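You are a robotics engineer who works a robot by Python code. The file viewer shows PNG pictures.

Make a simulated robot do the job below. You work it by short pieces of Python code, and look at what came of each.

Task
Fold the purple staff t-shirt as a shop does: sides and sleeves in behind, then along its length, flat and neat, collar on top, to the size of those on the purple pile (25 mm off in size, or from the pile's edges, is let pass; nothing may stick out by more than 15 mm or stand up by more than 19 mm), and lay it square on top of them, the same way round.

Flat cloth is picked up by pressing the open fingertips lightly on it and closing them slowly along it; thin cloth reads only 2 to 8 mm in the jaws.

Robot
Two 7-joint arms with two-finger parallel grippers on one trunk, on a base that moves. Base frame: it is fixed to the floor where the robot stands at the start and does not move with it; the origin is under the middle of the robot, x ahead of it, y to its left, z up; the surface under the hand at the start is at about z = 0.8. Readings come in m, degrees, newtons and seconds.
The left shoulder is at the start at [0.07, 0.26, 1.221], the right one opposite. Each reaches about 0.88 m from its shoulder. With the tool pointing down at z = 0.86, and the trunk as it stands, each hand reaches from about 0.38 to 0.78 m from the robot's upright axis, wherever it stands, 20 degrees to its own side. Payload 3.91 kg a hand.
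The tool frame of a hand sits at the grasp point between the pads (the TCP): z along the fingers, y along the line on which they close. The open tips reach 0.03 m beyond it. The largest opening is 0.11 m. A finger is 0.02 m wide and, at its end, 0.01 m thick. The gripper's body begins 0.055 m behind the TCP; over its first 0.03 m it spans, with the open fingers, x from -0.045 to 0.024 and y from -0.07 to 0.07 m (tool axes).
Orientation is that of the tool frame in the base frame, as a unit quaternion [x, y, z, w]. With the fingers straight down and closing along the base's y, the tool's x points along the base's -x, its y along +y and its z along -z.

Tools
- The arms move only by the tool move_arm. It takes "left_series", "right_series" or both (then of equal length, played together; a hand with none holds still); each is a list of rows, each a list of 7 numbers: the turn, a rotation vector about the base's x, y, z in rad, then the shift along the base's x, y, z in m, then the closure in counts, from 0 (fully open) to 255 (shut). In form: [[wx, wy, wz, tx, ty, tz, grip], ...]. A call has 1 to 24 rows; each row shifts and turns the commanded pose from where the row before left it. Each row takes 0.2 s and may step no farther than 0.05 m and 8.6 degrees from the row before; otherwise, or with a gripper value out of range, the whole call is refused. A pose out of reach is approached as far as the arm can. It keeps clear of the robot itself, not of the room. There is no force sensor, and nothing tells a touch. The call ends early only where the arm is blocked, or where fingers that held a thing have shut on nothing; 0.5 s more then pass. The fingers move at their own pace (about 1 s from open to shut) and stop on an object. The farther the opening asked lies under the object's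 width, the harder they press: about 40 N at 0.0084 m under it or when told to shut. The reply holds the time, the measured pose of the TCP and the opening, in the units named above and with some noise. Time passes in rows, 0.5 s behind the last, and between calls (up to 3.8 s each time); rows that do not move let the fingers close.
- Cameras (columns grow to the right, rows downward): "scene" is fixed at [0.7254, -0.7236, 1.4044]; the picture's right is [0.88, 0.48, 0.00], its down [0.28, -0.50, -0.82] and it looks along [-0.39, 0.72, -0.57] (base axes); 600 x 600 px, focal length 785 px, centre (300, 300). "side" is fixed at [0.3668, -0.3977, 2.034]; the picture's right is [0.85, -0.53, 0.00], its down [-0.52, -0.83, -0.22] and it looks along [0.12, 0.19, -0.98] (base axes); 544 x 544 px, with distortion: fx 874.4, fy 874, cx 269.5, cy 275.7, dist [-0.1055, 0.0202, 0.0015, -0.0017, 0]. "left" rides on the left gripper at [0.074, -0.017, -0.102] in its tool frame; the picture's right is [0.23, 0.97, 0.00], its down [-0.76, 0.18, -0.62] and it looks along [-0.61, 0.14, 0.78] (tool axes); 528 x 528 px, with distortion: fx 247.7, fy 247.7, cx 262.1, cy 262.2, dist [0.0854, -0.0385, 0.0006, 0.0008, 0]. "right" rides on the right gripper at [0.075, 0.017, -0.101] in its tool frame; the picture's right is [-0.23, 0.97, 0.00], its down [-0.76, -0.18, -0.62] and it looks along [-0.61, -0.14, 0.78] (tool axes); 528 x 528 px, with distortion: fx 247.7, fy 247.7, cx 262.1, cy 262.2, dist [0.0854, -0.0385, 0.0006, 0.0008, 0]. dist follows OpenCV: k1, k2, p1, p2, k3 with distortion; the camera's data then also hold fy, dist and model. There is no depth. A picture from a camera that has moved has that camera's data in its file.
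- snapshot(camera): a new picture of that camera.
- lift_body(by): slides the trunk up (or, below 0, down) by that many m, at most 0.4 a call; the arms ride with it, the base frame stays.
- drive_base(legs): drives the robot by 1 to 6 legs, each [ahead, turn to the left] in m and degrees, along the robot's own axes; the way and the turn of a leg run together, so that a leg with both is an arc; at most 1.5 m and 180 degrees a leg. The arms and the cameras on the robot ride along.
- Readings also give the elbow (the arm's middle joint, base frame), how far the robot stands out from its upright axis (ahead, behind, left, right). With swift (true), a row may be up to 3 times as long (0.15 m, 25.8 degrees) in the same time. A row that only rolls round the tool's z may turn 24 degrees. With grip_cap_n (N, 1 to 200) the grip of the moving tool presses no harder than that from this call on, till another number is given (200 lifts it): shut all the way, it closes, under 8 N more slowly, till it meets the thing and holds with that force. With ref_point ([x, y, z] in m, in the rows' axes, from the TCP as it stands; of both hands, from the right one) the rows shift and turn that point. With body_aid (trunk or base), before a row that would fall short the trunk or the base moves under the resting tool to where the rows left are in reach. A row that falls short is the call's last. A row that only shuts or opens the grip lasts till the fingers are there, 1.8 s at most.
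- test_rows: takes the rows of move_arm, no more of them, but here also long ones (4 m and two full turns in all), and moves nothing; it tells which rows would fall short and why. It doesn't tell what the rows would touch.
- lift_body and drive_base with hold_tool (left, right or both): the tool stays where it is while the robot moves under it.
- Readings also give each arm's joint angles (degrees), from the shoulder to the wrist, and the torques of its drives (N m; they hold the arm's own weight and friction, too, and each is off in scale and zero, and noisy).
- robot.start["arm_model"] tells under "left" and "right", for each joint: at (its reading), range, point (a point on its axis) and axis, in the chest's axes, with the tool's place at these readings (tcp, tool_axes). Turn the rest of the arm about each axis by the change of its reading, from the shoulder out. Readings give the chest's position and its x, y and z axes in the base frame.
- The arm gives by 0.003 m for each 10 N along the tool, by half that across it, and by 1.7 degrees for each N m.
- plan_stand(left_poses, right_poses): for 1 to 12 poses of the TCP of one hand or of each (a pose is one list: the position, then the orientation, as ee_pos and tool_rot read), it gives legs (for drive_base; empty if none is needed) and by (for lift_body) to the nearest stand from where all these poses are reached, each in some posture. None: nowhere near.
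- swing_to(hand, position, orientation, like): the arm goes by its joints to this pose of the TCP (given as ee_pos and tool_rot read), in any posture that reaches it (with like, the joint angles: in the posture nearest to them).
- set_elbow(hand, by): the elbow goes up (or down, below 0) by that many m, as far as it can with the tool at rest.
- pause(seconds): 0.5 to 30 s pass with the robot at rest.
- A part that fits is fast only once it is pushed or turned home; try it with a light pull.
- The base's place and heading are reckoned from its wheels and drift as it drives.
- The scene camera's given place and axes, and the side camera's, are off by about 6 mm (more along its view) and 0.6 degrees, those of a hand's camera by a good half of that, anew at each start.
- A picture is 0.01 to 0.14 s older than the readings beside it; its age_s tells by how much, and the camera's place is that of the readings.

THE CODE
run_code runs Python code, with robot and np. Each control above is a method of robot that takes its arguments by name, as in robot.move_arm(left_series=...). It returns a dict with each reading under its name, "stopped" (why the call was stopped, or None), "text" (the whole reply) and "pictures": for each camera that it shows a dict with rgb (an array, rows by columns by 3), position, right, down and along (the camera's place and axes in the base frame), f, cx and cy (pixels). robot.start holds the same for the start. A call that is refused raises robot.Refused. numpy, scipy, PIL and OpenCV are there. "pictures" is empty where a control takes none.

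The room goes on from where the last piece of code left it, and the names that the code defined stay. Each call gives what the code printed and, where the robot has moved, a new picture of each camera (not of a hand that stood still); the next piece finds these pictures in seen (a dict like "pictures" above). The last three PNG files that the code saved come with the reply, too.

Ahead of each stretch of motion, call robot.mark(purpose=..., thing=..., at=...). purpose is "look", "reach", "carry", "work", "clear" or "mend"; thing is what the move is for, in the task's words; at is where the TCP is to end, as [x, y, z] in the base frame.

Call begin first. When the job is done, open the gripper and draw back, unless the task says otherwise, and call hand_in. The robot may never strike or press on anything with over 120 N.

Request:
begin()

```text
The code runs in /workdir/runs/start0.
time_s: 0.0
left_ee_pos: [0.3155, -0.0249, 1.1415]
left_tool_rot: [-0.001, 1.0, 0.002, 0.001]
left_width: 0.11
left_joint angles: [130.1, -2.5, -90.6, 120.5, -65.1, 32.5, -139.8]
left_joint torques: [14.81, 6.26, 5.98, -5.69, -0.11, -0.02, 0.01]
left_elbow: [0.358, 0.213, 1.463]
right_ee_pos: [0.4035, -0.3683, 1.0961]
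right_tool_rot: [0.0, 1.0, 0.0, 0.0]
right_width: 0.11
right_joint angles: [-25.3, 141.0, 21.2, 129.0, -49.1, 25.1, 159.8]
right_joint torques: [9.2, 8.88, 3.77, -4.75, 0.01, 0.0, 0.06]
right_elbow: [0.225, -0.49, 1.481]
trunk travel left (down, up): [-0.731, 0.209]
robot x, y, heading: [0.0002, 0.0029, -0.0]
stands out: [0.45, 0.28, 0.32, 0.57]
chest position: [0.0002, -0.0002, 1.2207]
chest axes: [[1.0, 0.0, -0.0001], [0.0, 1.0, 0.0002], [0.0001, -0.0002, 1.0]]
at 0 s; pictures: scene, right, left, side
```

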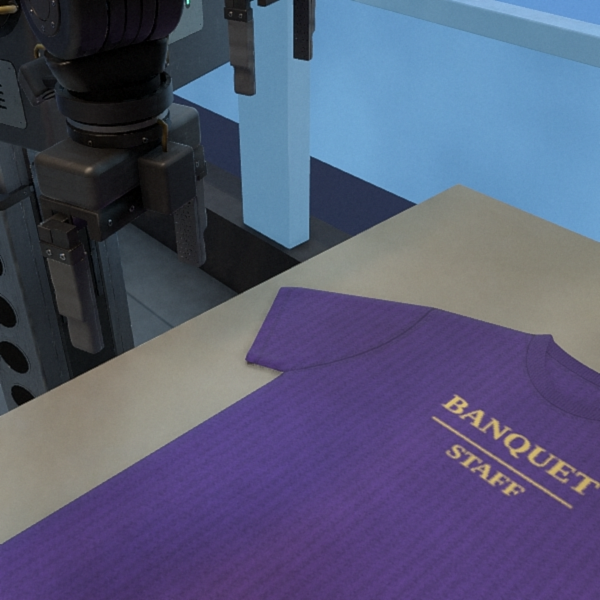

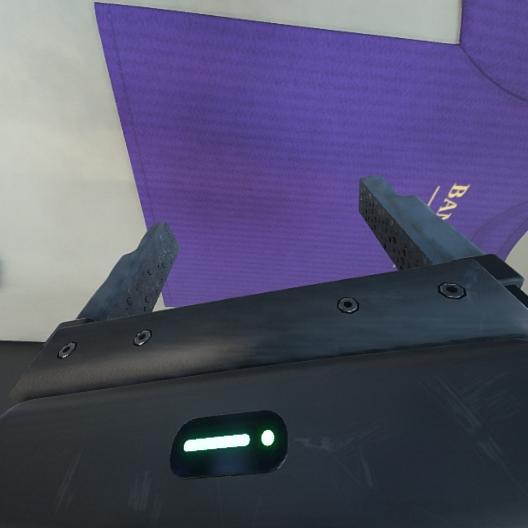

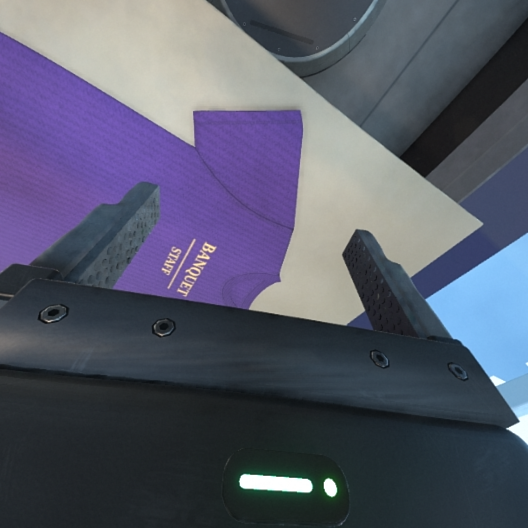

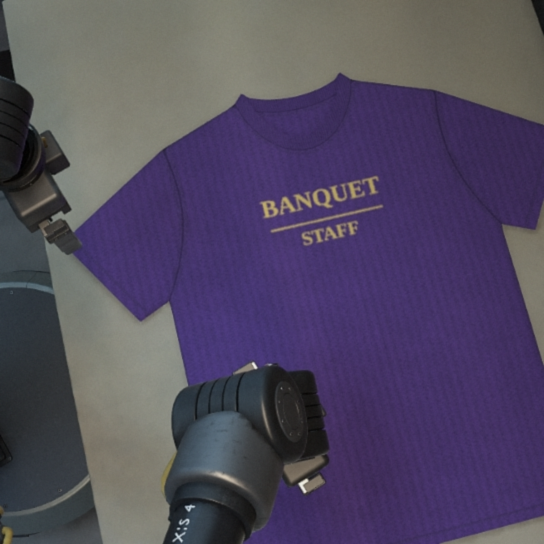

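```python
import json
s=robot.start
for k,v in s.items():
    if k=='pictures':
        for c,p in v.items():
            print(c,{kk:(vv if kk!='rgb' else vv.shape) for kk,vv in p.items()})
    else: print(k,v)
print([m for m in dir(robot) if not m.startswith('_')])
```

```text
stopped None
text time_s: 0.0
left_ee_pos: [0.3155, -0.0249, 1.1415]
left_tool_rot: [-0.001, 1.0, 0.002, 0.001]
left_width: 0.11
left_joint angles: [130.1, -2.5, -90.6, 120.5, -65.1, 32.5, -139.8]
left_joint torques: [14.81, 6.26, 5.98, -5.69, -0.11, -0.02, 0.01]
left_elbow: [0.358, 0.213, 1.463]
right_ee_pos: [0.4035, -0.3683, 1.0961]
right_tool_rot: [0.0, 1.0, 0.0, 0.0]
right_width: 0.11
right_joint angles: [-25.3, 141.0, 21.2, 129.0, -49.1, 25.1, 159.8]
right_joint torques: [9.2, 8.88, 3.77, -4.75, 0.01, 0.0, 0.06]
right_elbow: [0.225, -0.49, 1.481]
trunk travel left (down, up): [-0.731, 0.209]
robot x, y, heading: [0.0002, 0.0029, -0.0]
stands out: [0.45, 0.28, 0.32, 0.57]
chest position: [0.0002, -0.0002, 1.2207]
chest axes: [[1.0, 0.0, -0.0001], [0.0, 1.0, 0.0002], [0.0001, -0.0002, 1.0]]
time_s 0.0
left_ee_pos [0.3155, -0.0249, 1.1415]
left_tool_rot [-0.001, 1.0, 0.002, 0.001]
left_width 0.11
left_joint angles [130.1, -2.5, -90.6, 120.5, -65.1, 32.5, -139.8]
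left_joint torques [14.81, 6.26, 5.98, -5.69, -0.11, -0.02, 0.01]
left_elbow [0.358, 0.213, 1.463]
right_ee_pos [0.4035, -0.3683, 1.0961]
right_tool_rot [0.0, 1.0, 0.0, 0.0]
right_width 0.11
right_joint angles [-25.3, 141.0, 21.2, 129.0, -49.1, 25.1, 159.8]
right_joint torques [9.2, 8.88, 3.77, -4.75, 0.01, 0.0, 0.06]
right_elbow [0.225, -0.49, 1.481]
trunk travel left (down, up) [-0.731, 0.209]
robot x, y, heading [0.0002, 0.0029, -0.0]
stands out [0.45, 0.28, 0.32, 0.57]
chest position [0.0002, -0.0002, 1.2207]
chest axes [[1.0, 0.0, -0.0001], [0.0, 1.0, 0.0002], [0.0001, -0.0002, 1.0]]
scene {'position': array([ 0.7254, -0.7236,  1.4044]), 'right': array([0.8772, 0.4801, 0.    ]), 'down': array([ 0.276 , -0.5042, -0.8183]), 'along': array([-0.3929,  0.7178, -0.5747]), 'f': 785.4, 'cx': 300.0, 'cy': 300.0, 'age_s': 0.121, 'rgb': (600, 600, 3)}
right {'position': array([ 0.3285, -0.3512,  1.1972]), 'right': array([0.2283, 0.9736, 0.0014]), 'down': array([ 0.7612, -0.1793,  0.6232]), 'along': array([ 0.6071, -0.1412, -0.782 ]), 'f': 247.7, 'cx': 262.1, 'cy': 262.2, 'fy': 247.7, 'dist': array([ 0.0854, -0.0385,  0.0006,  0.0008,  0.    ]), 'model': 'radial', 'age_s': 0.099, 'rgb': (528, 528, 3)}
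left {'position': array([ 0.2411, -0.0415,  1.2429]), 'right': array([-0.228 ,  0.9736,  0.0036]), 'down': array([0.7607, 0.1758, 0.6248]), 'along': array([ 0.6077,  0.1452, -0.7809]), 'f': 247.7, 'cx': 262.1, 'cy': 262.2, 'fy': 247.7, 'dist': array([ 0.0854, -0.0385,  0.0006,  0.0008,  0.    ]), 'model': 'radial', 'age_s': 0.106, 'rgb': (528, 528, 3)}
side {'position': array([ 0.3668, -0.3977,  2.034 ]), 'right': array([ 0.8476, -0.5306,  0.    ]), 'down': array([-0.5174, -0.8265, -0.2217]), 'along': array([ 0.1176,  0.1879, -0.9751]), 'f': 874.4, 'cx': 269.5, 'cy': 275.7, 'fy': 874.0, 'dist': array([-0.1055,  0.0202,  0.0015, -0.0017,  0.    ]), 'model': 'radial', 'age_s': 0.092, 'rgb': (544, 544, 3)}
arm_model {'left': {'at': [130.14, -2.45, -90.61, 120.5, -65.11, 32.51, -139.84], 'range': [[-66.0, 170.0], [-23.0, 147.0], [-147.0, 147.0], [2.0, 144.0], [-84.0, 84.0], [-115.0, 115.0], [-172.0, 172.0]], 'point': [[0.0698, 0.188, 0.0], [0.0698, 0.2604, 0.0], [0.1565, 0.2555, 0.0732], [0.358, 0.2132, 0.2427], [0.2829, 0.0016, 0.1763], [0.3149, -0.025, 0.1109], [0.315, -0.0248, 0.0559]], 'axis': [[0.0, -1.0, 0.0002], [-0.6447, 0.0001, 0.7644], [-0.7637, 0.0427, -0.6441], [0.645, 0.0106, -0.7641], [-0.6449, 0.5438, -0.5369], [0.6433, 0.7656, 0.0029], [-0.0014, -0.0026, 1.0]], 'slides': [False, False, False, False, False, False, False], 'tcp': [0.3152, -0.0245, -0.0791], 'tool_axes': [[-1.0, -0.0022, -0.0014], [-0.0022, 1.0, 0.0026], [0.0014, 0.0026, -1.0]]}, 'right': {'at': [-25.29, 141.01, 21.16, 128.98, -49.14, 25.11, 159.8], 'range': [[-66.0, 170.0], [-23.0, 147.0], [-147.0, 147.0], [2.0, 144.0], [-84.0, 84.0], [-115.0, 115.0], [-172.0, 172.0]], 'point': [[0.0698, -0.1876, 0.0001], [0.0698, -0.2599, 0.0001], [0.1075, -0.3313, 0.0799], [0.2246, -0.4892, 0.2602], [0.3721,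 -0.3565, 0.1359], [0.403, -0.3679, 0.0657], [0.4031, -0.3679, 0.0107]], 'axis': [[0.0, -1.0, 0.0002], [-0.9042, 0.0001, 0.427], [0.3319, -0.629, 0.703], [-0.0759, 0.725, 0.6846], [0.8495, -0.3125, 0.4251], [0.3452, 0.9385, 0.0001], [0.0008, -0.0002, -1.0]], 'slides': [False, False, False, False, False, False, False], 'tcp': [0.4032, -0.3679, -0.1243], 'tool_axes': [[-1.0, -0.0001, -0.0008], [-0.0001, 1.0, -0.0002], [0.0008, -0.0002, -1.0]]}}
['Refused', 'start']
at 0 s; pictures: none, as the robot has not moved
```

```python
import cv2
from PIL import Image, ImageDraw
def KD(c):
    K=np.array([[c['f'],0,c['cx']],[0,c.get('fy',c['f']),c['cy']],[0,0,1.]])
    return K,np.array(c.get('dist',np.zeros(5)),float)
def Rm(c): return np.array([c['right'],c['down'],c['along']],float)
def proj(c,P):
    P=np.asarray(P,float); sh=P.shape[:-1]
    Q=(P.reshape(-1,3)-c['position'])@Rm(c).T
    K,d=KD(c)
    z=Q[:,2]; x=Q[:,0]/z; y=Q[:,1]/z; r2=x*x+y*y
    rad=1+d[0]*r2+d[1]*r2*r2+d[4]*r2**3
    xd=x*rad+2*d[2]*x*y+d[3]*(r2+2*x*x); yd=y*rad+d[2]*(r2+2*y*y)+2*d[3]*x*y
    uv=np.stack([K[0,0]*xd+K[0,2],K[1,1]*yd+K[1,2]],-1)
    uv[(z<=0.01)|(r2>3.0)]=-1e4
    return uv.reshape(sh+(2,))
def ray(c,uv):
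    K,d=KD(c)
    n=cv2.undistortPointsIter(np.array(uv,float).reshape(-1,1,2),K,d,None,None,(cv2.TERM_CRITERIA_COUNT|cv2.TERM_CRITERIA_EPS,100,1e-9)).reshape(-1,2)
    v=np.c_[n,np.ones(len(n))]@Rm(c)
    return v/np.linalg.norm(v,axis=1,keepdims=True)
def unp(c,uv,z=0.8):
    v=ray(c,uv); p=np.array(c['position'])
    return p+v*((z-p[2])/v[:,2])[:,None]
def tri(obs):
    A=np.zeros((3,3));b=np.zeros(3)
    for c,uv in obs:
        v=ray(c,uv)[0];M=np.eye(3)-np.outer(v,v);A+=M;b+=M@c['position']
    P=np.linalg.solve(A,b)
    return P,[np.round(proj(c,P)-uv,1) for c,uv in obs]
def ortho(c,x0,x1,y0,y1,z=0.8,res=0.002,grid=0.1):
    # image up=+x, image left=+y
    xs=np.arange(x1,x0,-res); ys=np.arange(y1,y0,-res)
    X,Y=np.meshgrid(xs,ys,indexing='ij')
    uv=proj(c,np.stack([X,Y,np.full_like(X,z)],-1)).astype(np.float32)
    im=cv2.remap(np.ascontiguousarray(c['rgb']),uv[...,0],uv[...,1],cv2.INTER_CUBIC)
    if grid:
        im=im.copy()
        for g in np.arange(np.ceil(x0/grid)*grid,x1,grid):
            r=int(round((x1-g)/res)); ov=im.copy(); cv2.line(ov,(0,r),(im.shape[1],r),(255,255,255),1); im=cv2.addWeighted(ov,.3,im,.7,0); cv2.putText(im,'%.2f'%g,(2,r-2),0,0.4,(255,255,0),1)
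        for g in np.arange(np.ceil(y0/grid)*grid,y1,grid):
            r=int(round((y1-g)/res)); ov=im.copy(); cv2.line(ov,(r,0),(r,im.shape[0]),(255,255,255),1); im=cv2.addWeighted(ov,.3,im,.7,0); cv2.putText(im,'%.2f'%g,(r+2,12),0,0.4,(255,255,0),1)
    return im
def save(im,n): Image.fromarray(im).save(n)
P0=robot.start['pictures']
ims=[ortho(P0[k],-0.1,1.3,-1.1,0.6,res=0.0025) for k in ['side','scene','left','right']]
save(np.vstack([np.hstack(ims[:2]),np.hstack(ims[2:])]),'o.png')
```

```text
at 0 s; pictures: o.png
```

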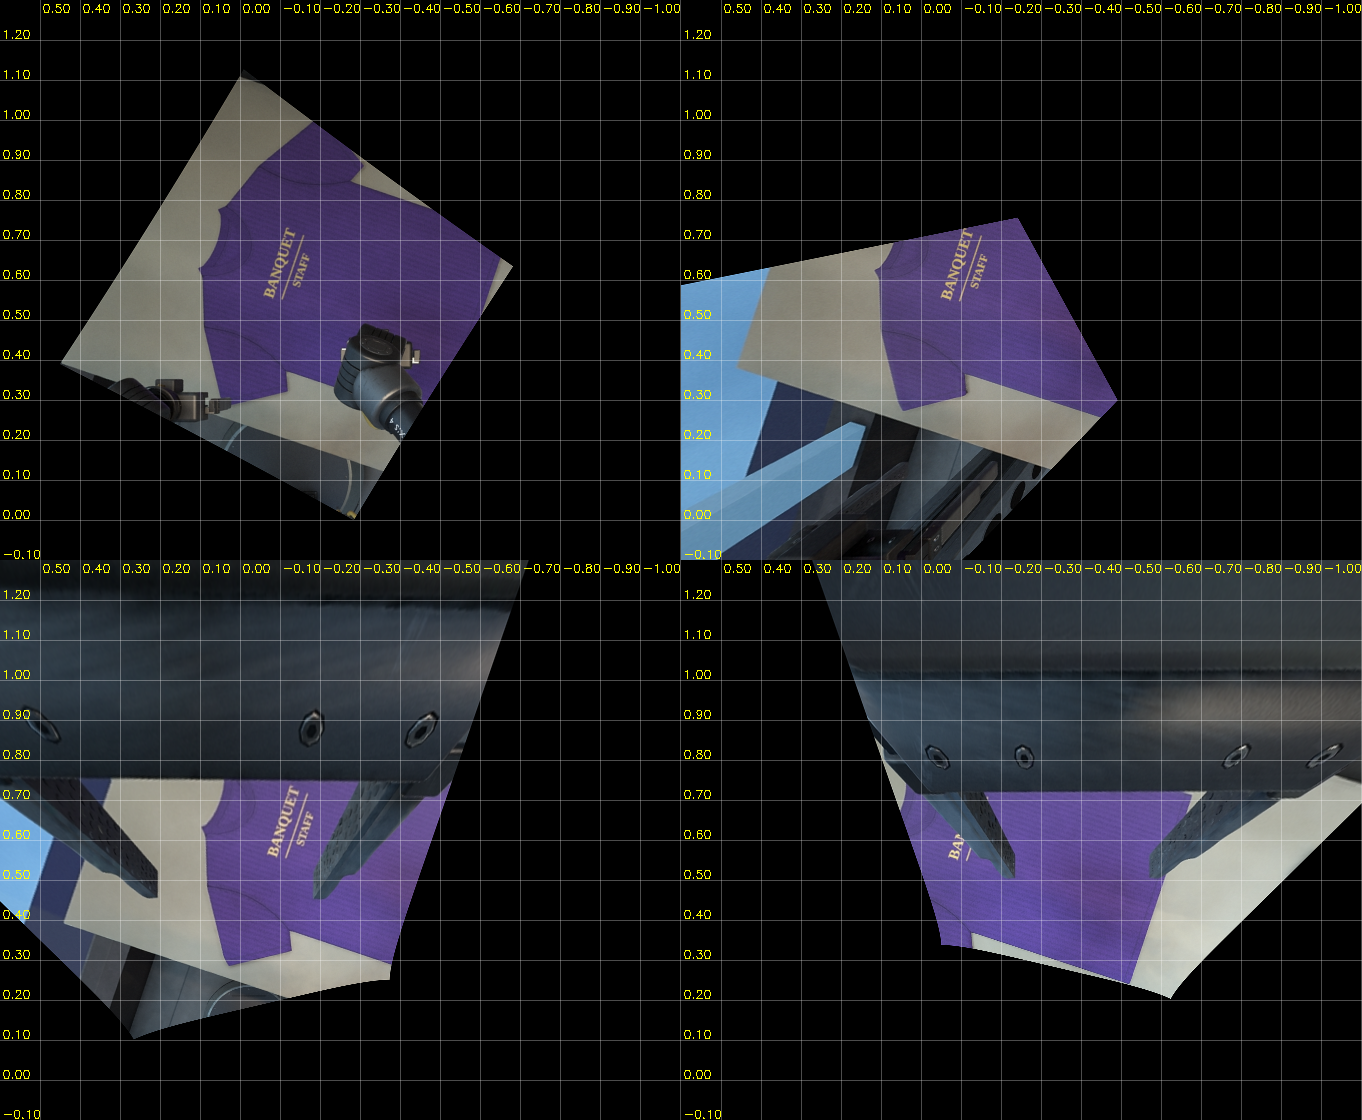

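```python
def up(im,k=2): return cv2.resize(np.ascontiguousarray(im),None,fx=k,fy=k,interpolation=cv2.INTER_CUBIC)
save(up(P0['side']['rgb'],2.2),'a.png');save(up(P0['right']['rgb'],2.2),'b.png');save(up(P0['left']['rgb'],2.2),'c.png')
```

```text
at 0 s; pictures: a.png, b.png, c.png
```

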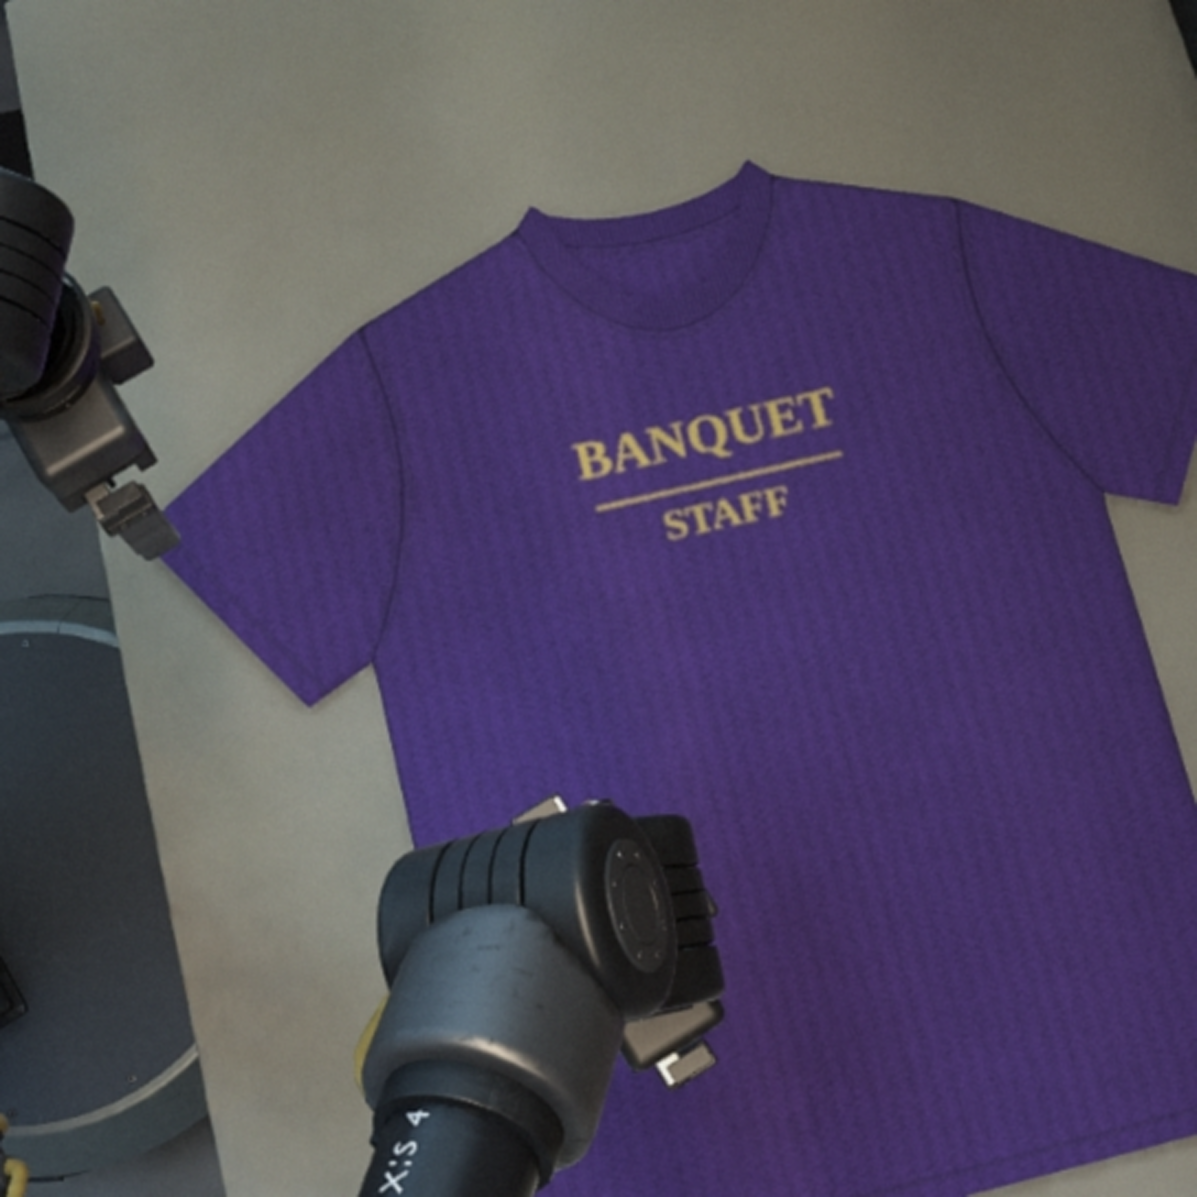

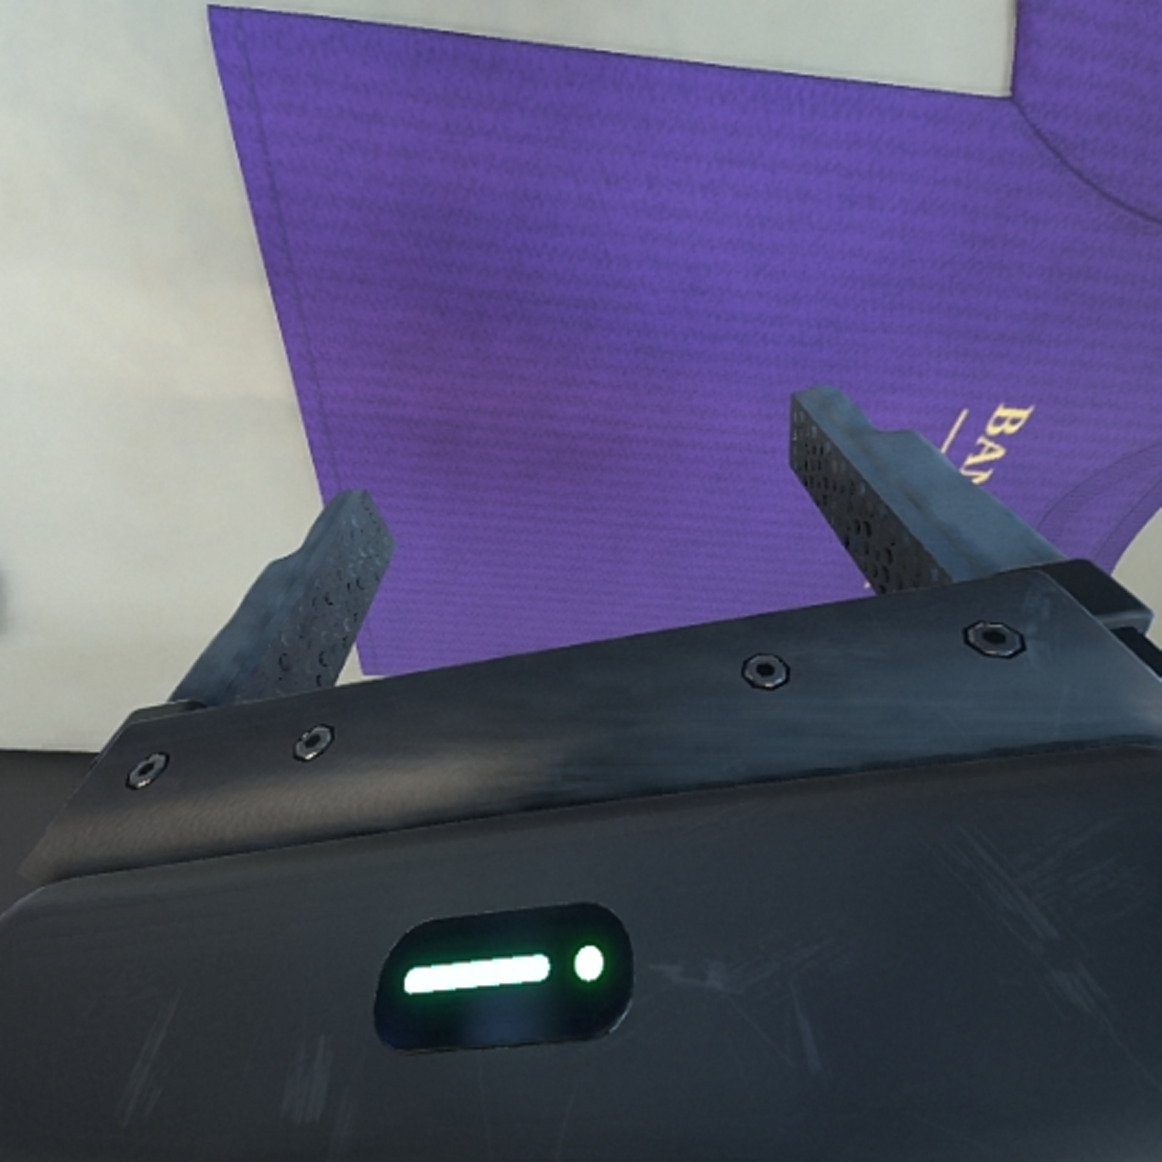

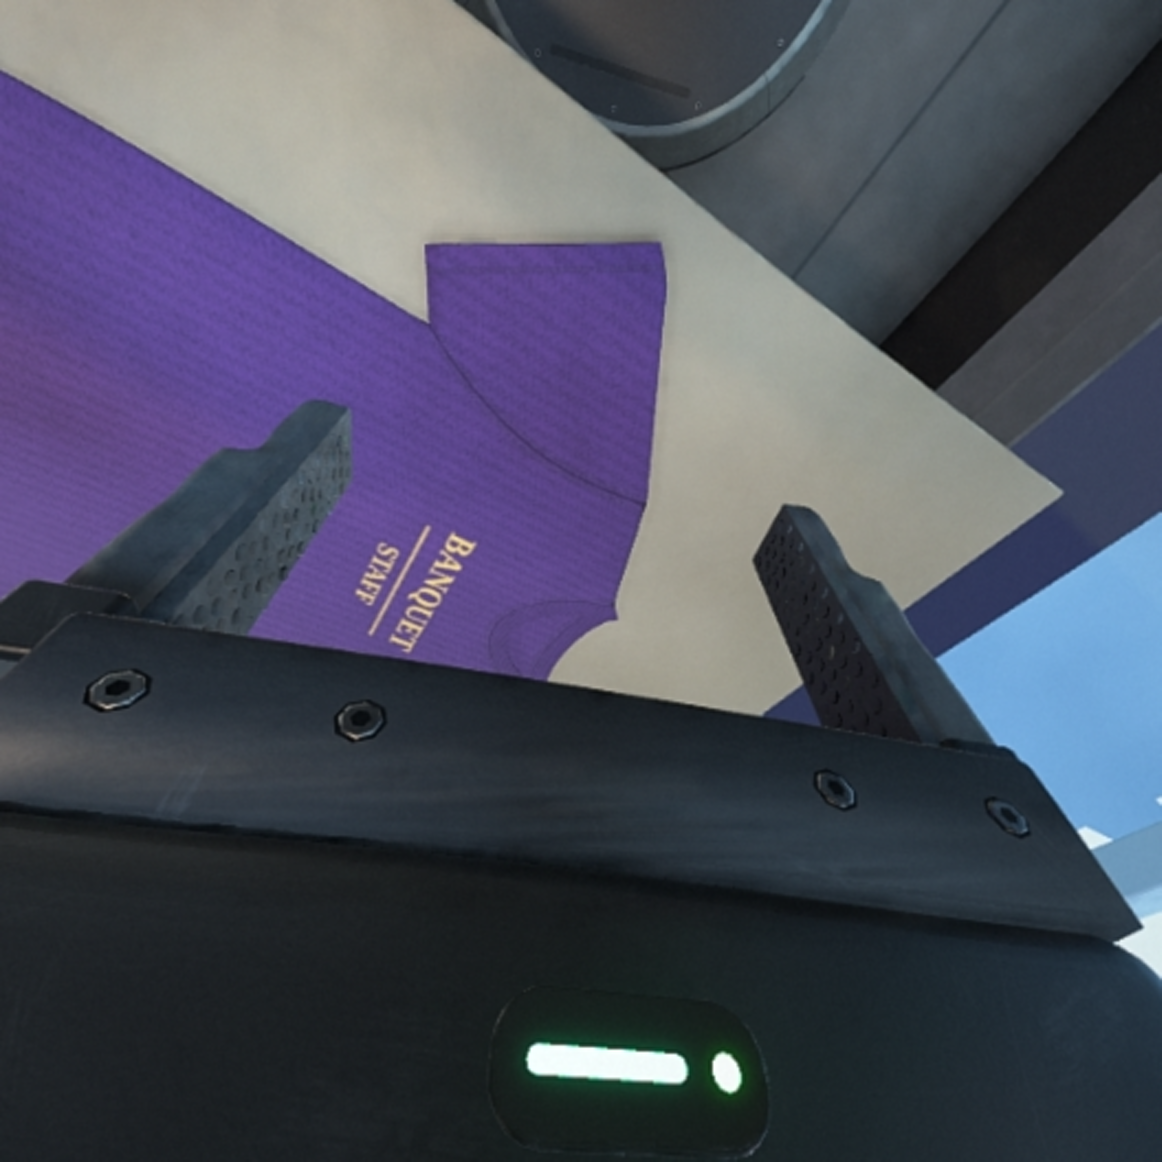

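```python
def crop(c,u,v,r=20,k=8):
    im=cv2.copyMakeBorder(np.ascontiguousarray(c['rgb']),r,r,r,r,cv2.BORDER_CONSTANT)
    u=int(round(u));v=int(round(v))
    s=im[v:v+2*r+1,u:u+2*r+1]
    return cv2.resize(s,None,fx=k,fy=k,interpolation=cv2.INTER_CUBIC)
def big(p,k=2.2): return (np.array(p,float)+0.5)/k-0.5
F={
'collarN':[('side',big((531,206))),('left',big((617,620))),('scene',(551,334.5))],
'armpitN':[('side',big((374,661))),('left',big((429,324))),('scene',(283,372)),('right',big((1011,97)))],
'shoulderN':[('side',big((363,328))),('left',big((647,503))),('scene',(433,308))],
'slvLowN':[('side',big((311,708))),('left',big((425,244))),('scene',(246,361))],
'slvTopN':[('left',big((662,242))),('scene',(281,287))],
'tableCorner':[('left',big((1063,491))),('scene',(459,184))],
'lineN':[('side',big((596,509))),('left',big((429,526))),('scene',(433,417.5)),('right',big((964,410)))],
'lineF':[('side',big((842,453))),('left',big((370,634))),('scene',(572,507))],
}
for k,o in F.items():
    P,e=tri([(P0[c],np.array(uv,float)) for c,uv in o]); print(k,P.round(4),e)
    print('    ',[(c,unp(P0[c],uv,0.8)[0,:2].round(4)) for c,uv in o])
for n,c,uv in [('hemN','right',big((208,5))),('hemF','right',big((361,674))),('shadow','right',(0,270)),('faredge','right',big((0,748))),('faredge2','right',big((98,752))),('collarF','side',big((749,160))),('shF','side',big((957,198))),('armpitF','side',big((1104,492))),('slvLowF','side',big((1177,505))),('tabfar','side',big((1170,0))),('tabfar','side',big((1196,75)))]:
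    print(n,unp(P0[c],uv,0.8).round(4))
```

```text
collarN [0.6273 0.0978 0.8119] [array([0.5, 1.7]), array([1.2, 1.2]), array([-1. ,  0.9])]
     [('side', array([0.6306, 0.1054])), ('left', array([0.6347, 0.0976])), ('scene', array([0.626 , 0.1168]))]
armpitN [ 0.3722 -0.1204  0.8076] [array([0. , 3.4]), array([0.4, 0. ]), array([-0.4,  2.5]), array([6.2, 0.9])]
     [('side', array([ 0.3747, -0.1143])), ('left', array([ 0.3746, -0.1224])), ('scene', array([ 0.3658, -0.1085])), ('right', array([ 0.3706, -0.1233]))]
shoulderN [0.4813 0.0832 0.8111] [array([-1.5,  2.3]), array([0.5, 1.5]), array([0.9, 0.8])]
     [('side', array([0.4861, 0.0894])), ('left', array([0.4841, 0.0841])), ('scene', array([0.475 , 0.0995]))]
slvLowN [ 0.3236 -0.1237  0.8117] [array([0.1, 1.3]), array([1.1, 1.4]), array([-0.5, -0.4])]
     [('side', array([ 0.324 , -0.1194])), ('left', array([ 0.3244, -0.1276])), ('scene', array([ 0.3165, -0.1122]))]
slvTopN [0.2847 0.0281 0.8139] [array([0. , 0.2]), array([-0.2, -0. ])]
     [('left', array([0.2859, 0.0302])), ('scene', array([0.2744, 0.046 ]))]
tableCorner [0.3905 0.4322 0.8113] [array([0.9, 1.5]), array([-1.5,  1.5])]
     [('left', array([0.3918, 0.4402])), ('scene', array([0.3844, 0.4609]))]
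lineN [ 0.5507 -0.1095  0.8067] [array([0.9, 2.5]), array([ 1. , -0.1]), array([-2.6,  3.4]), array([4.9, 1.8])]
     [('side', array([ 0.5526, -0.104 ])), ('left', array([ 0.5562, -0.1124])), ('scene', array([ 0.5493, -0.0962])), ('right', array([ 0.5495, -0.1134]))]
lineF [ 0.7108 -0.1615  0.8097] [array([0.3, 0.8]), array([1. , 1.4]), array([-3.2,  1.4])]
     [('side', array([ 0.7137, -0.1584])), ('left', array([ 0.7168, -0.1666])), ('scene', array([ 0.7129, -0.1492]))]
hemN [[ 0.2411 -0.5185  0.8   ]]
hemF [[ 0.7121 -0.6776  0.8   ]]
shadow [[ 0.5353 -0.9393  0.8   ]]
faredge [[ 0.7295 -1.1367  0.8   ]]
faredge2 [[ 0.7632 -1.034   0.8   ]]
collarF [[0.7785 0.0546 0.8   ]]
shF [[ 0.8867 -0.0461  0.8   ]]
armpitF [[ 0.8493 -0.2748  0.8   ]]
slvLowF [[ 0.8865 -0.3086  0.8   ]]
tabfar [[1.1111 0.0015 0.8   ]]
tabfar [[ 1.0907 -0.0571  0.8   ]]
at 0 s; pictures: none, as the robot has not moved
```

```python
from scipy.spatial.transform import Rotation as Rot, Slerp
R0=Rot.from_quat([0,1,0,0])
def ori(yaw=0,pitch=0,roll=0):
    # yaw about z; pitch>0: fingers lean toward the hand's 'ahead'; roll>0: fingers lean toward the hand's left
    return Rot.from_euler('z',yaw,degrees=True)*Rot.from_euler('y',-pitch,degrees=True)*Rot.from_euler('x',roll,degrees=True)*R0
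cmd={h:{'p':np.array(s[h+'_ee_pos'],float),'R':Rot.from_quat(s[h+'_tool_rot']),'g':0} for h in ['left','right']}
last=dict(s)
def rows_from(h,poses,start=None):
    st=start or cmd[h]
    p=st['p'].copy();R=st['R'];out=[]
    for (q,Q,g) in poses:
        out.append([float(a) for a in (Q*R.inv()).as_rotvec()]+[float(a) for a in np.array(q)-p]+[int(round(g))])
        p=np.array(q,float);R=Q
    return out
def lin(a,b,n,ease=False):
    sl=Slerp([0,1],Rot.concatenate([a[1],b[1]]));out=[]
    for i in range(1,n+1):
        t=i/n
        if ease: t=0.5*t+0.5*(3*t*t-2*t**3)
        out.append((np.array(a[0])*(1-t)+np.array(b[0])*t,sl(t),a[2]*(1-t)+b[2]*t))
    return out
def cur(h): return (cmd[h]['p'].copy(),cmd[h]['R'],cmd[h]['g'])
def nsteps(a,b,dp=0.04,da=7):
    return max(1,int(np.ceil(max(np.linalg.norm(np.array(a[0])-b[0])/dp,np.degrees((b[1]*a[1].inv()).magnitude())/da))))
tgt=(np.array([0.33,-0.70,1.18]),ori(-65,12),0)
pl=lin(cur('right'),tgt,nsteps(cur('right'),tgt))
r=robot.test_rows(right_series=rows_from('right',pl)); print(len(pl),r['text'])
```

```text
10 every row is in reach
at 0 s; pictures: scene, side
```

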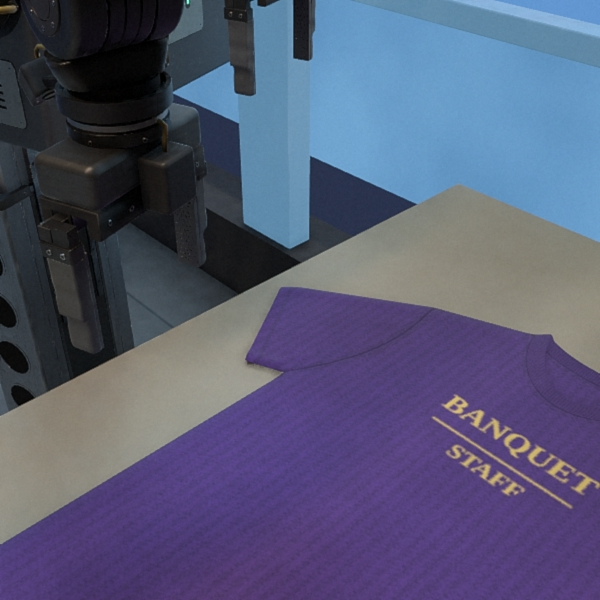

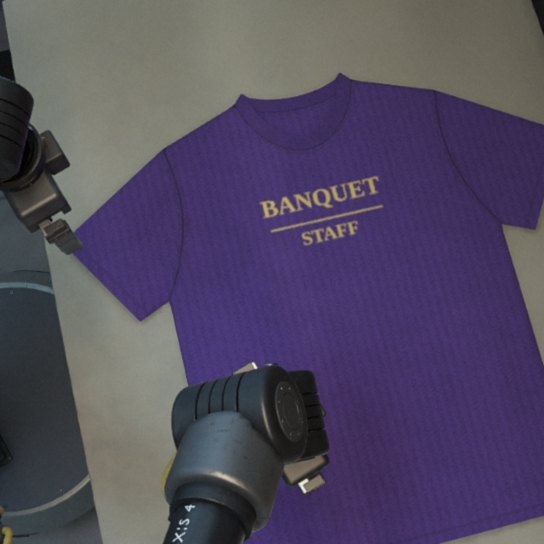

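```python
log=[]
def play(L=None,R=None,verbose=True,**kw):
    global last
    n=max(len(L or []),len(R or []))
    if L is not None and len(L)<n: L=list(L)+[L[-1]]*(n-len(L))
    if R is not None and len(R)<n: R=list(R)+[R[-1]]*(n-len(R))
    k=int(np.ceil(n/24)); sz=int(np.ceil(n/k))
    for i in range(0,n,sz):
        a={}
        if L is not None: a['left_series']=rows_from('left',L[i:i+sz])
        if R is not None: a['right_series']=rows_from('right',R[i:i+sz])
        r=robot.move_arm(**a,**kw); last=r; log.append(r)
        for h,S in (('left',L),('right',R)):
            if S is not None:
                e=S[i:i+sz][-1]; cmd[h]={'p':np.array(e[0],float),'R':e[1],'g':e[2]}
        if r['stopped']:
            print('STOPPED',r['stopped']); print(r['text']); return r
    if verbose: show(r)
    return r
def show(r):
    print('t',r['time_s'])
    for h in ['left','right']:
        if h+'_ee_pos' in r:
            print(h,r[h+'_ee_pos'],'err',(np.array(r[h+'_ee_pos'])-cmd[h]['p']).round(4),'ang',round(np.degrees((Rot.from_quat(r[h+'_tool_rot'])*cmd[h]['R'].inv()).magnitude()),1),'w',r[h+'_width'],'q',r[h+'_joint angles'],'tq',r[h+'_joint torques'])
robot.mark(purpose='look',thing='purple pile',at=tgt[0].tolist())
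r=play(R=pl); print(r['text'])
```

```text
t 2.6
left [0.3155, -0.0251, 1.1415] err [ 0.     -0.0002  0.    ] ang 0.0 w 0.11 q [130.2, -2.5, -90.6, 120.4, -65.1, 32.6, -139.9] tq [14.91, 6.17, 5.97, -5.55, -0.07, -0.08, 0.05]
right [0.3298, -0.7008, 1.1807] err [-0.0002 -0.0008  0.0007] ang 0.3 w 0.11 q [4.6, 129.6, -18.3, 93.8, -69.3, 27.4, 159.0] tq [4.54, 21.01, 4.5, -5.88, 0.09, -0.19, 0.12]
time_s: 2.6
left_ee_pos: [0.3155, -0.0251, 1.1415]
left_tool_rot: [-0.001, 1.0, 0.002, 0.001]
left_width: 0.11
left_joint angles: [130.2, -2.5, -90.6, 120.4, -65.1, 32.6, -139.9]
left_joint torques: [14.91, 6.17, 5.97, -5.55, -0.07, -0.08, 0.05]
left_elbow: [0.358, 0.213, 1.463]
right_ee_pos: [0.3298, -0.7008, 1.1807]
right_tool_rot: [0.535, 0.838, -0.058, 0.087]
right_width: 0.11
right_joint angles: [4.6, 129.6, -18.3, 93.8, -69.3, 27.4, 159.0]
right_joint torques: [4.54, 21.01, 4.5, -5.88, 0.09, -0.19, 0.12]
right_elbow: [0.081, -0.558, 1.456]
right joints allow a turn about the tool's z of: [10.0, -340.0]
trunk travel left (down, up): [-0.731, 0.209]
robot x, y, heading: [0.0002, 0.0029, -0.0]
stands out: [0.44, 0.28, 0.32, 0.74]
chest position: [0.0001, -0.0001, 1.2201]
chest axes: [[1.0, 0.0, -0.0001], [0.0, 1.0, 0.0001], [0.0001, -0.0001, 1.0]]
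at 3 s; pictures: scene, right, side
```

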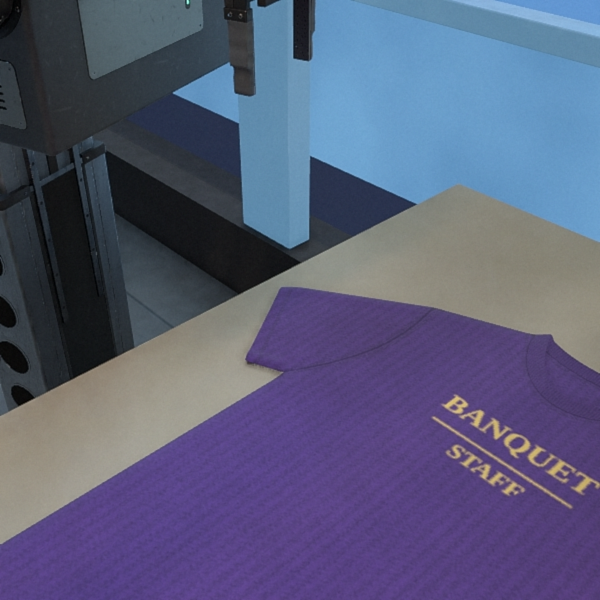

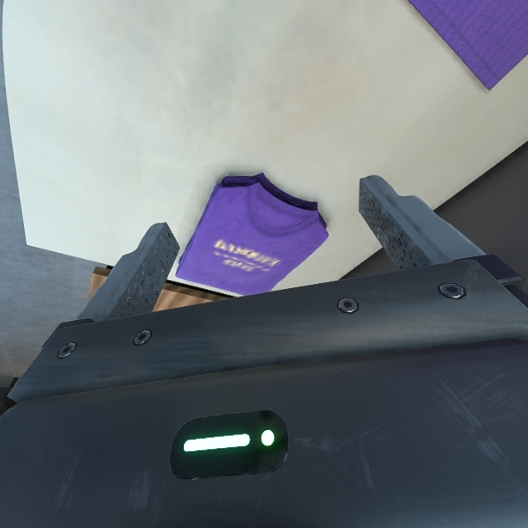

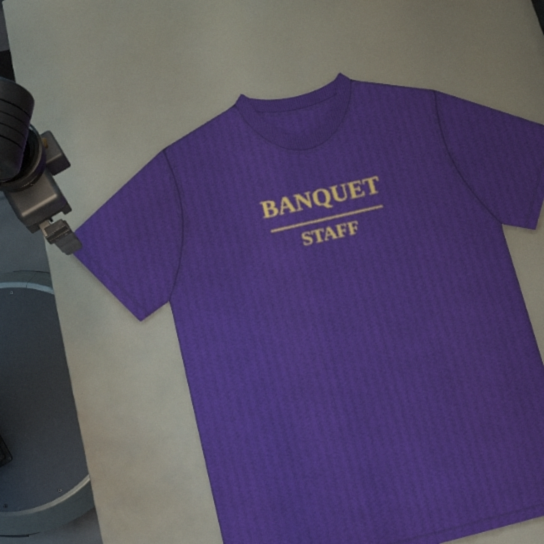

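```python
P1=dict(seen)
c=P1['right']
save(up(c['rgb'][140:330,140:360],5.5),'a.png')
save(ortho(c,-0.1,1.0,-1.6,-0.5,z=0.805,res=0.001),'b.png')
```

```text
at 3 s; pictures: a.png, b.png
```

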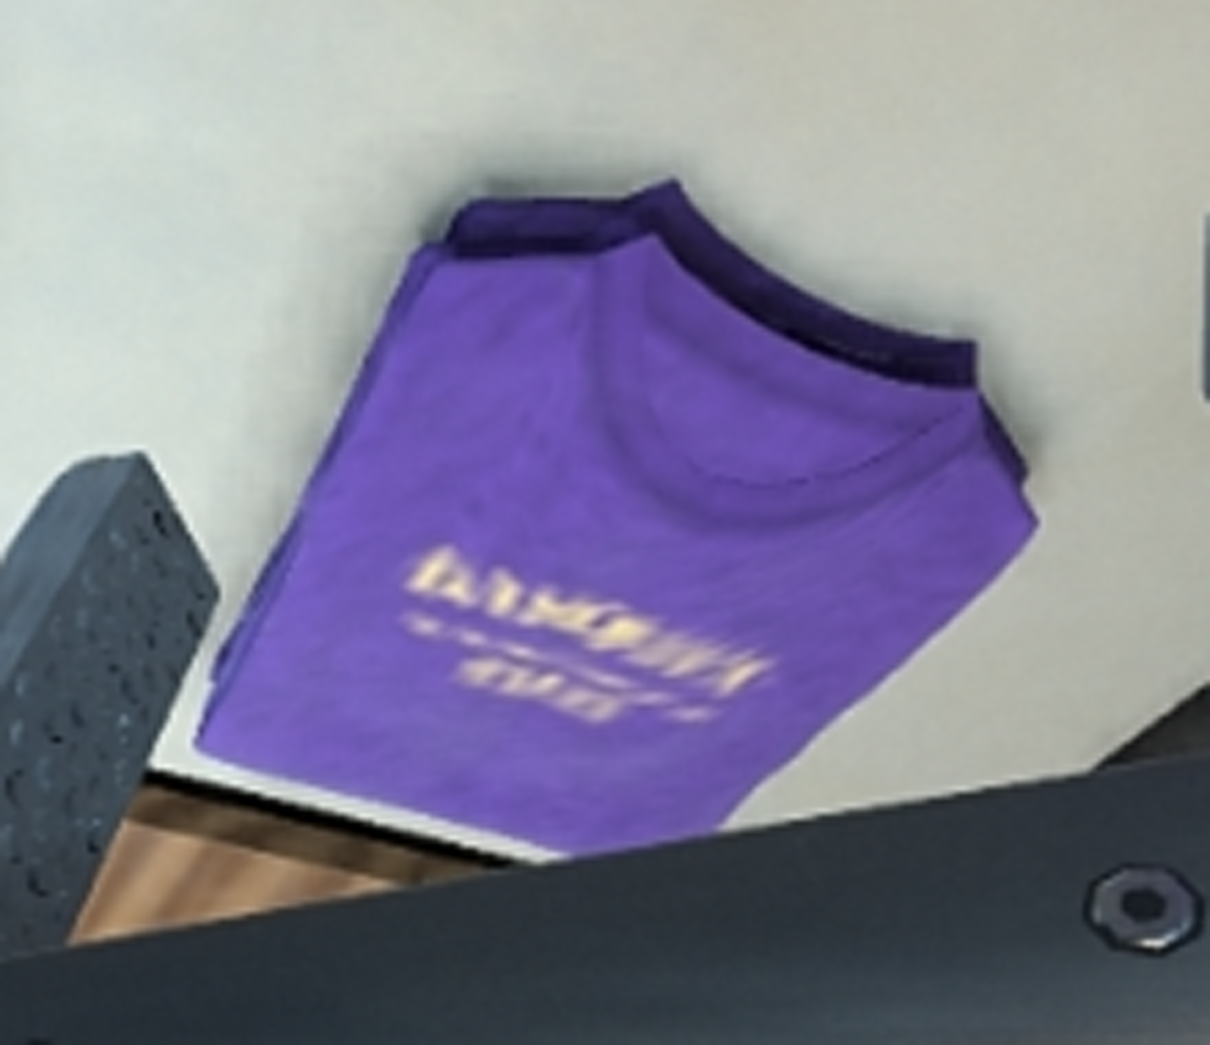

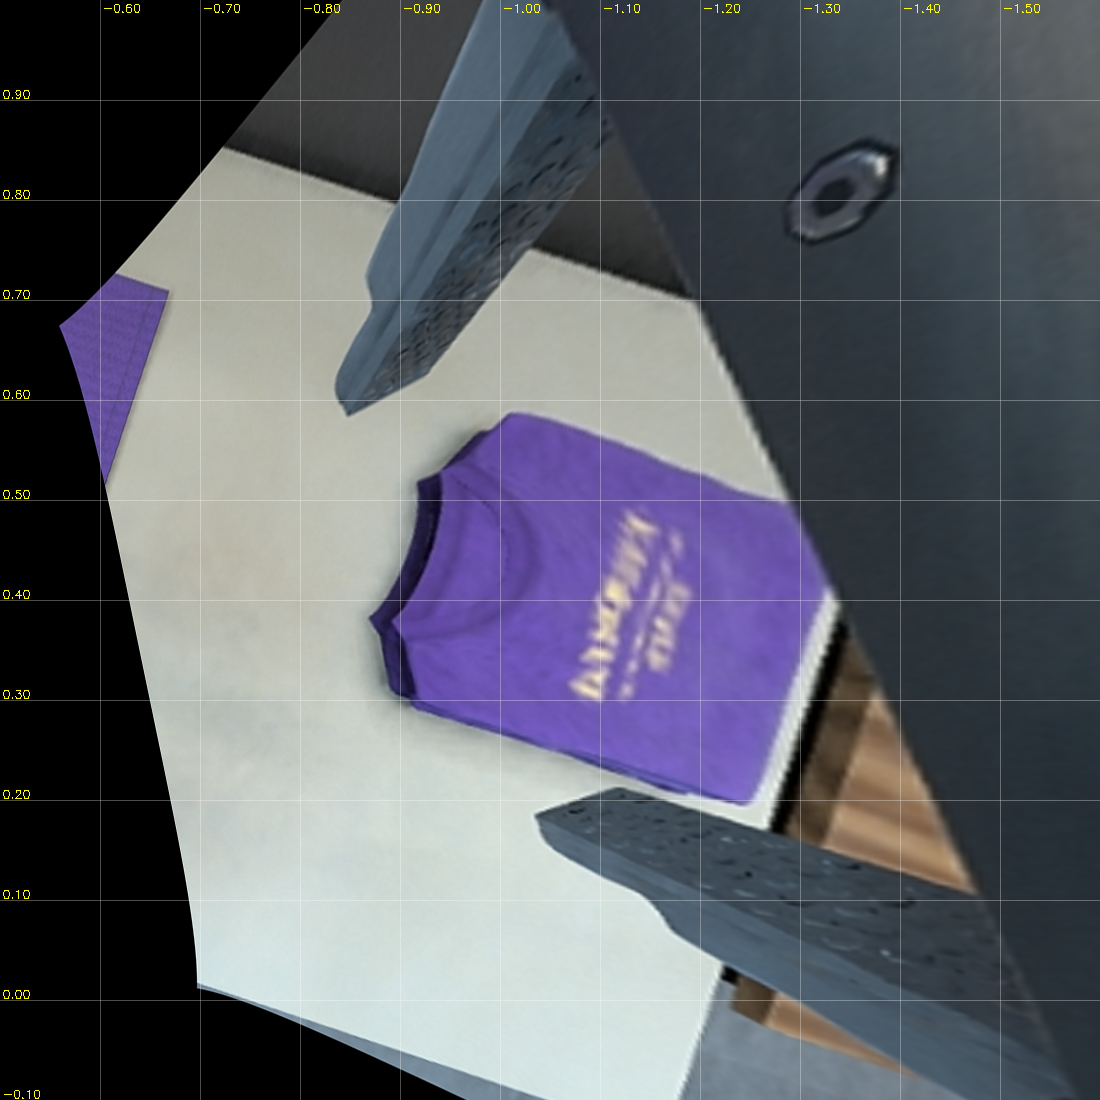

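```python
import time,os
print(os.cpu_count())
TH=np.radians(-18.4)
eu=np.array([np.cos(TH),np.sin(TH),0]);ev=np.array([-np.sin(TH),np.cos(TH),0]);ez=np.array([0,0,1.])
def T(u,v,z): return u*eu+v*ev+z*ez
def UV(P): P=np.asarray(P); return np.stack([P@eu,P@ev,P@ez],-1)
def orthoT(c,u0,u1,v0,v1,z=0.808,res=0.001,grid=0.05,gain=1.0):
    us=np.arange(u1,u0,-res); vs=np.arange(v1,v0,-res)
    U,V=np.meshgrid(us,vs,indexing='ij')
    uv=proj(c,U[...,None]*eu+V[...,None]*ev+z*ez).astype(np.float32)
    im=cv2.remap(np.ascontiguousarray(c['rgb']),uv[...,0],uv[...,1],cv2.INTER_CUBIC)
    im=np.clip(im*gain,0,255).astype(np.uint8)
    if grid:
        ov=im.copy()
        for g in np.arange(np.ceil(u0/grid)*grid,u1,grid):
            r=int(round((u1-g)/res)); cv2.line(ov,(0,r),(im.shape[1],r),(255,255,255),1)
        for g in np.arange(np.ceil(v0/grid)*grid,v1,grid):
            r=int(round((v1-g)/res)); cv2.line(ov,(r,0),(r,im.shape[0]),(255,255,255),1)
        im=cv2.addWeighted(ov,.2,im,.8,0)
        for g in np.arange(np.ceil(u0/grid)*grid,u1,grid):
            r=int(round((u1-g)/res)); cv2.putText(im,'%.2f'%g,(2,r-2),0,0.4,(255,255,0),1)
        for g in np.arange(np.ceil(v0/grid)*grid,v1,grid):
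            r=int(round((v1-g)/res)); cv2.putText(im,'%.2f'%g,(r+2,12),0,0.4,(255,255,0),1)
    return im
save(orthoT(P1['side'],0.15,1.1,-0.55,0.55,gain=1.5),'a.png')
save(orthoT(P1['right'],0.45,0.95,-1.2,-0.6,z=0.84,res=0.0006),'b.png')
save(orthoT(P0['right'],0.15,1.1,-0.55,0.55),'c.png')
```

```text
2
at 3 s; pictures: a.png, b.png, c.png
```

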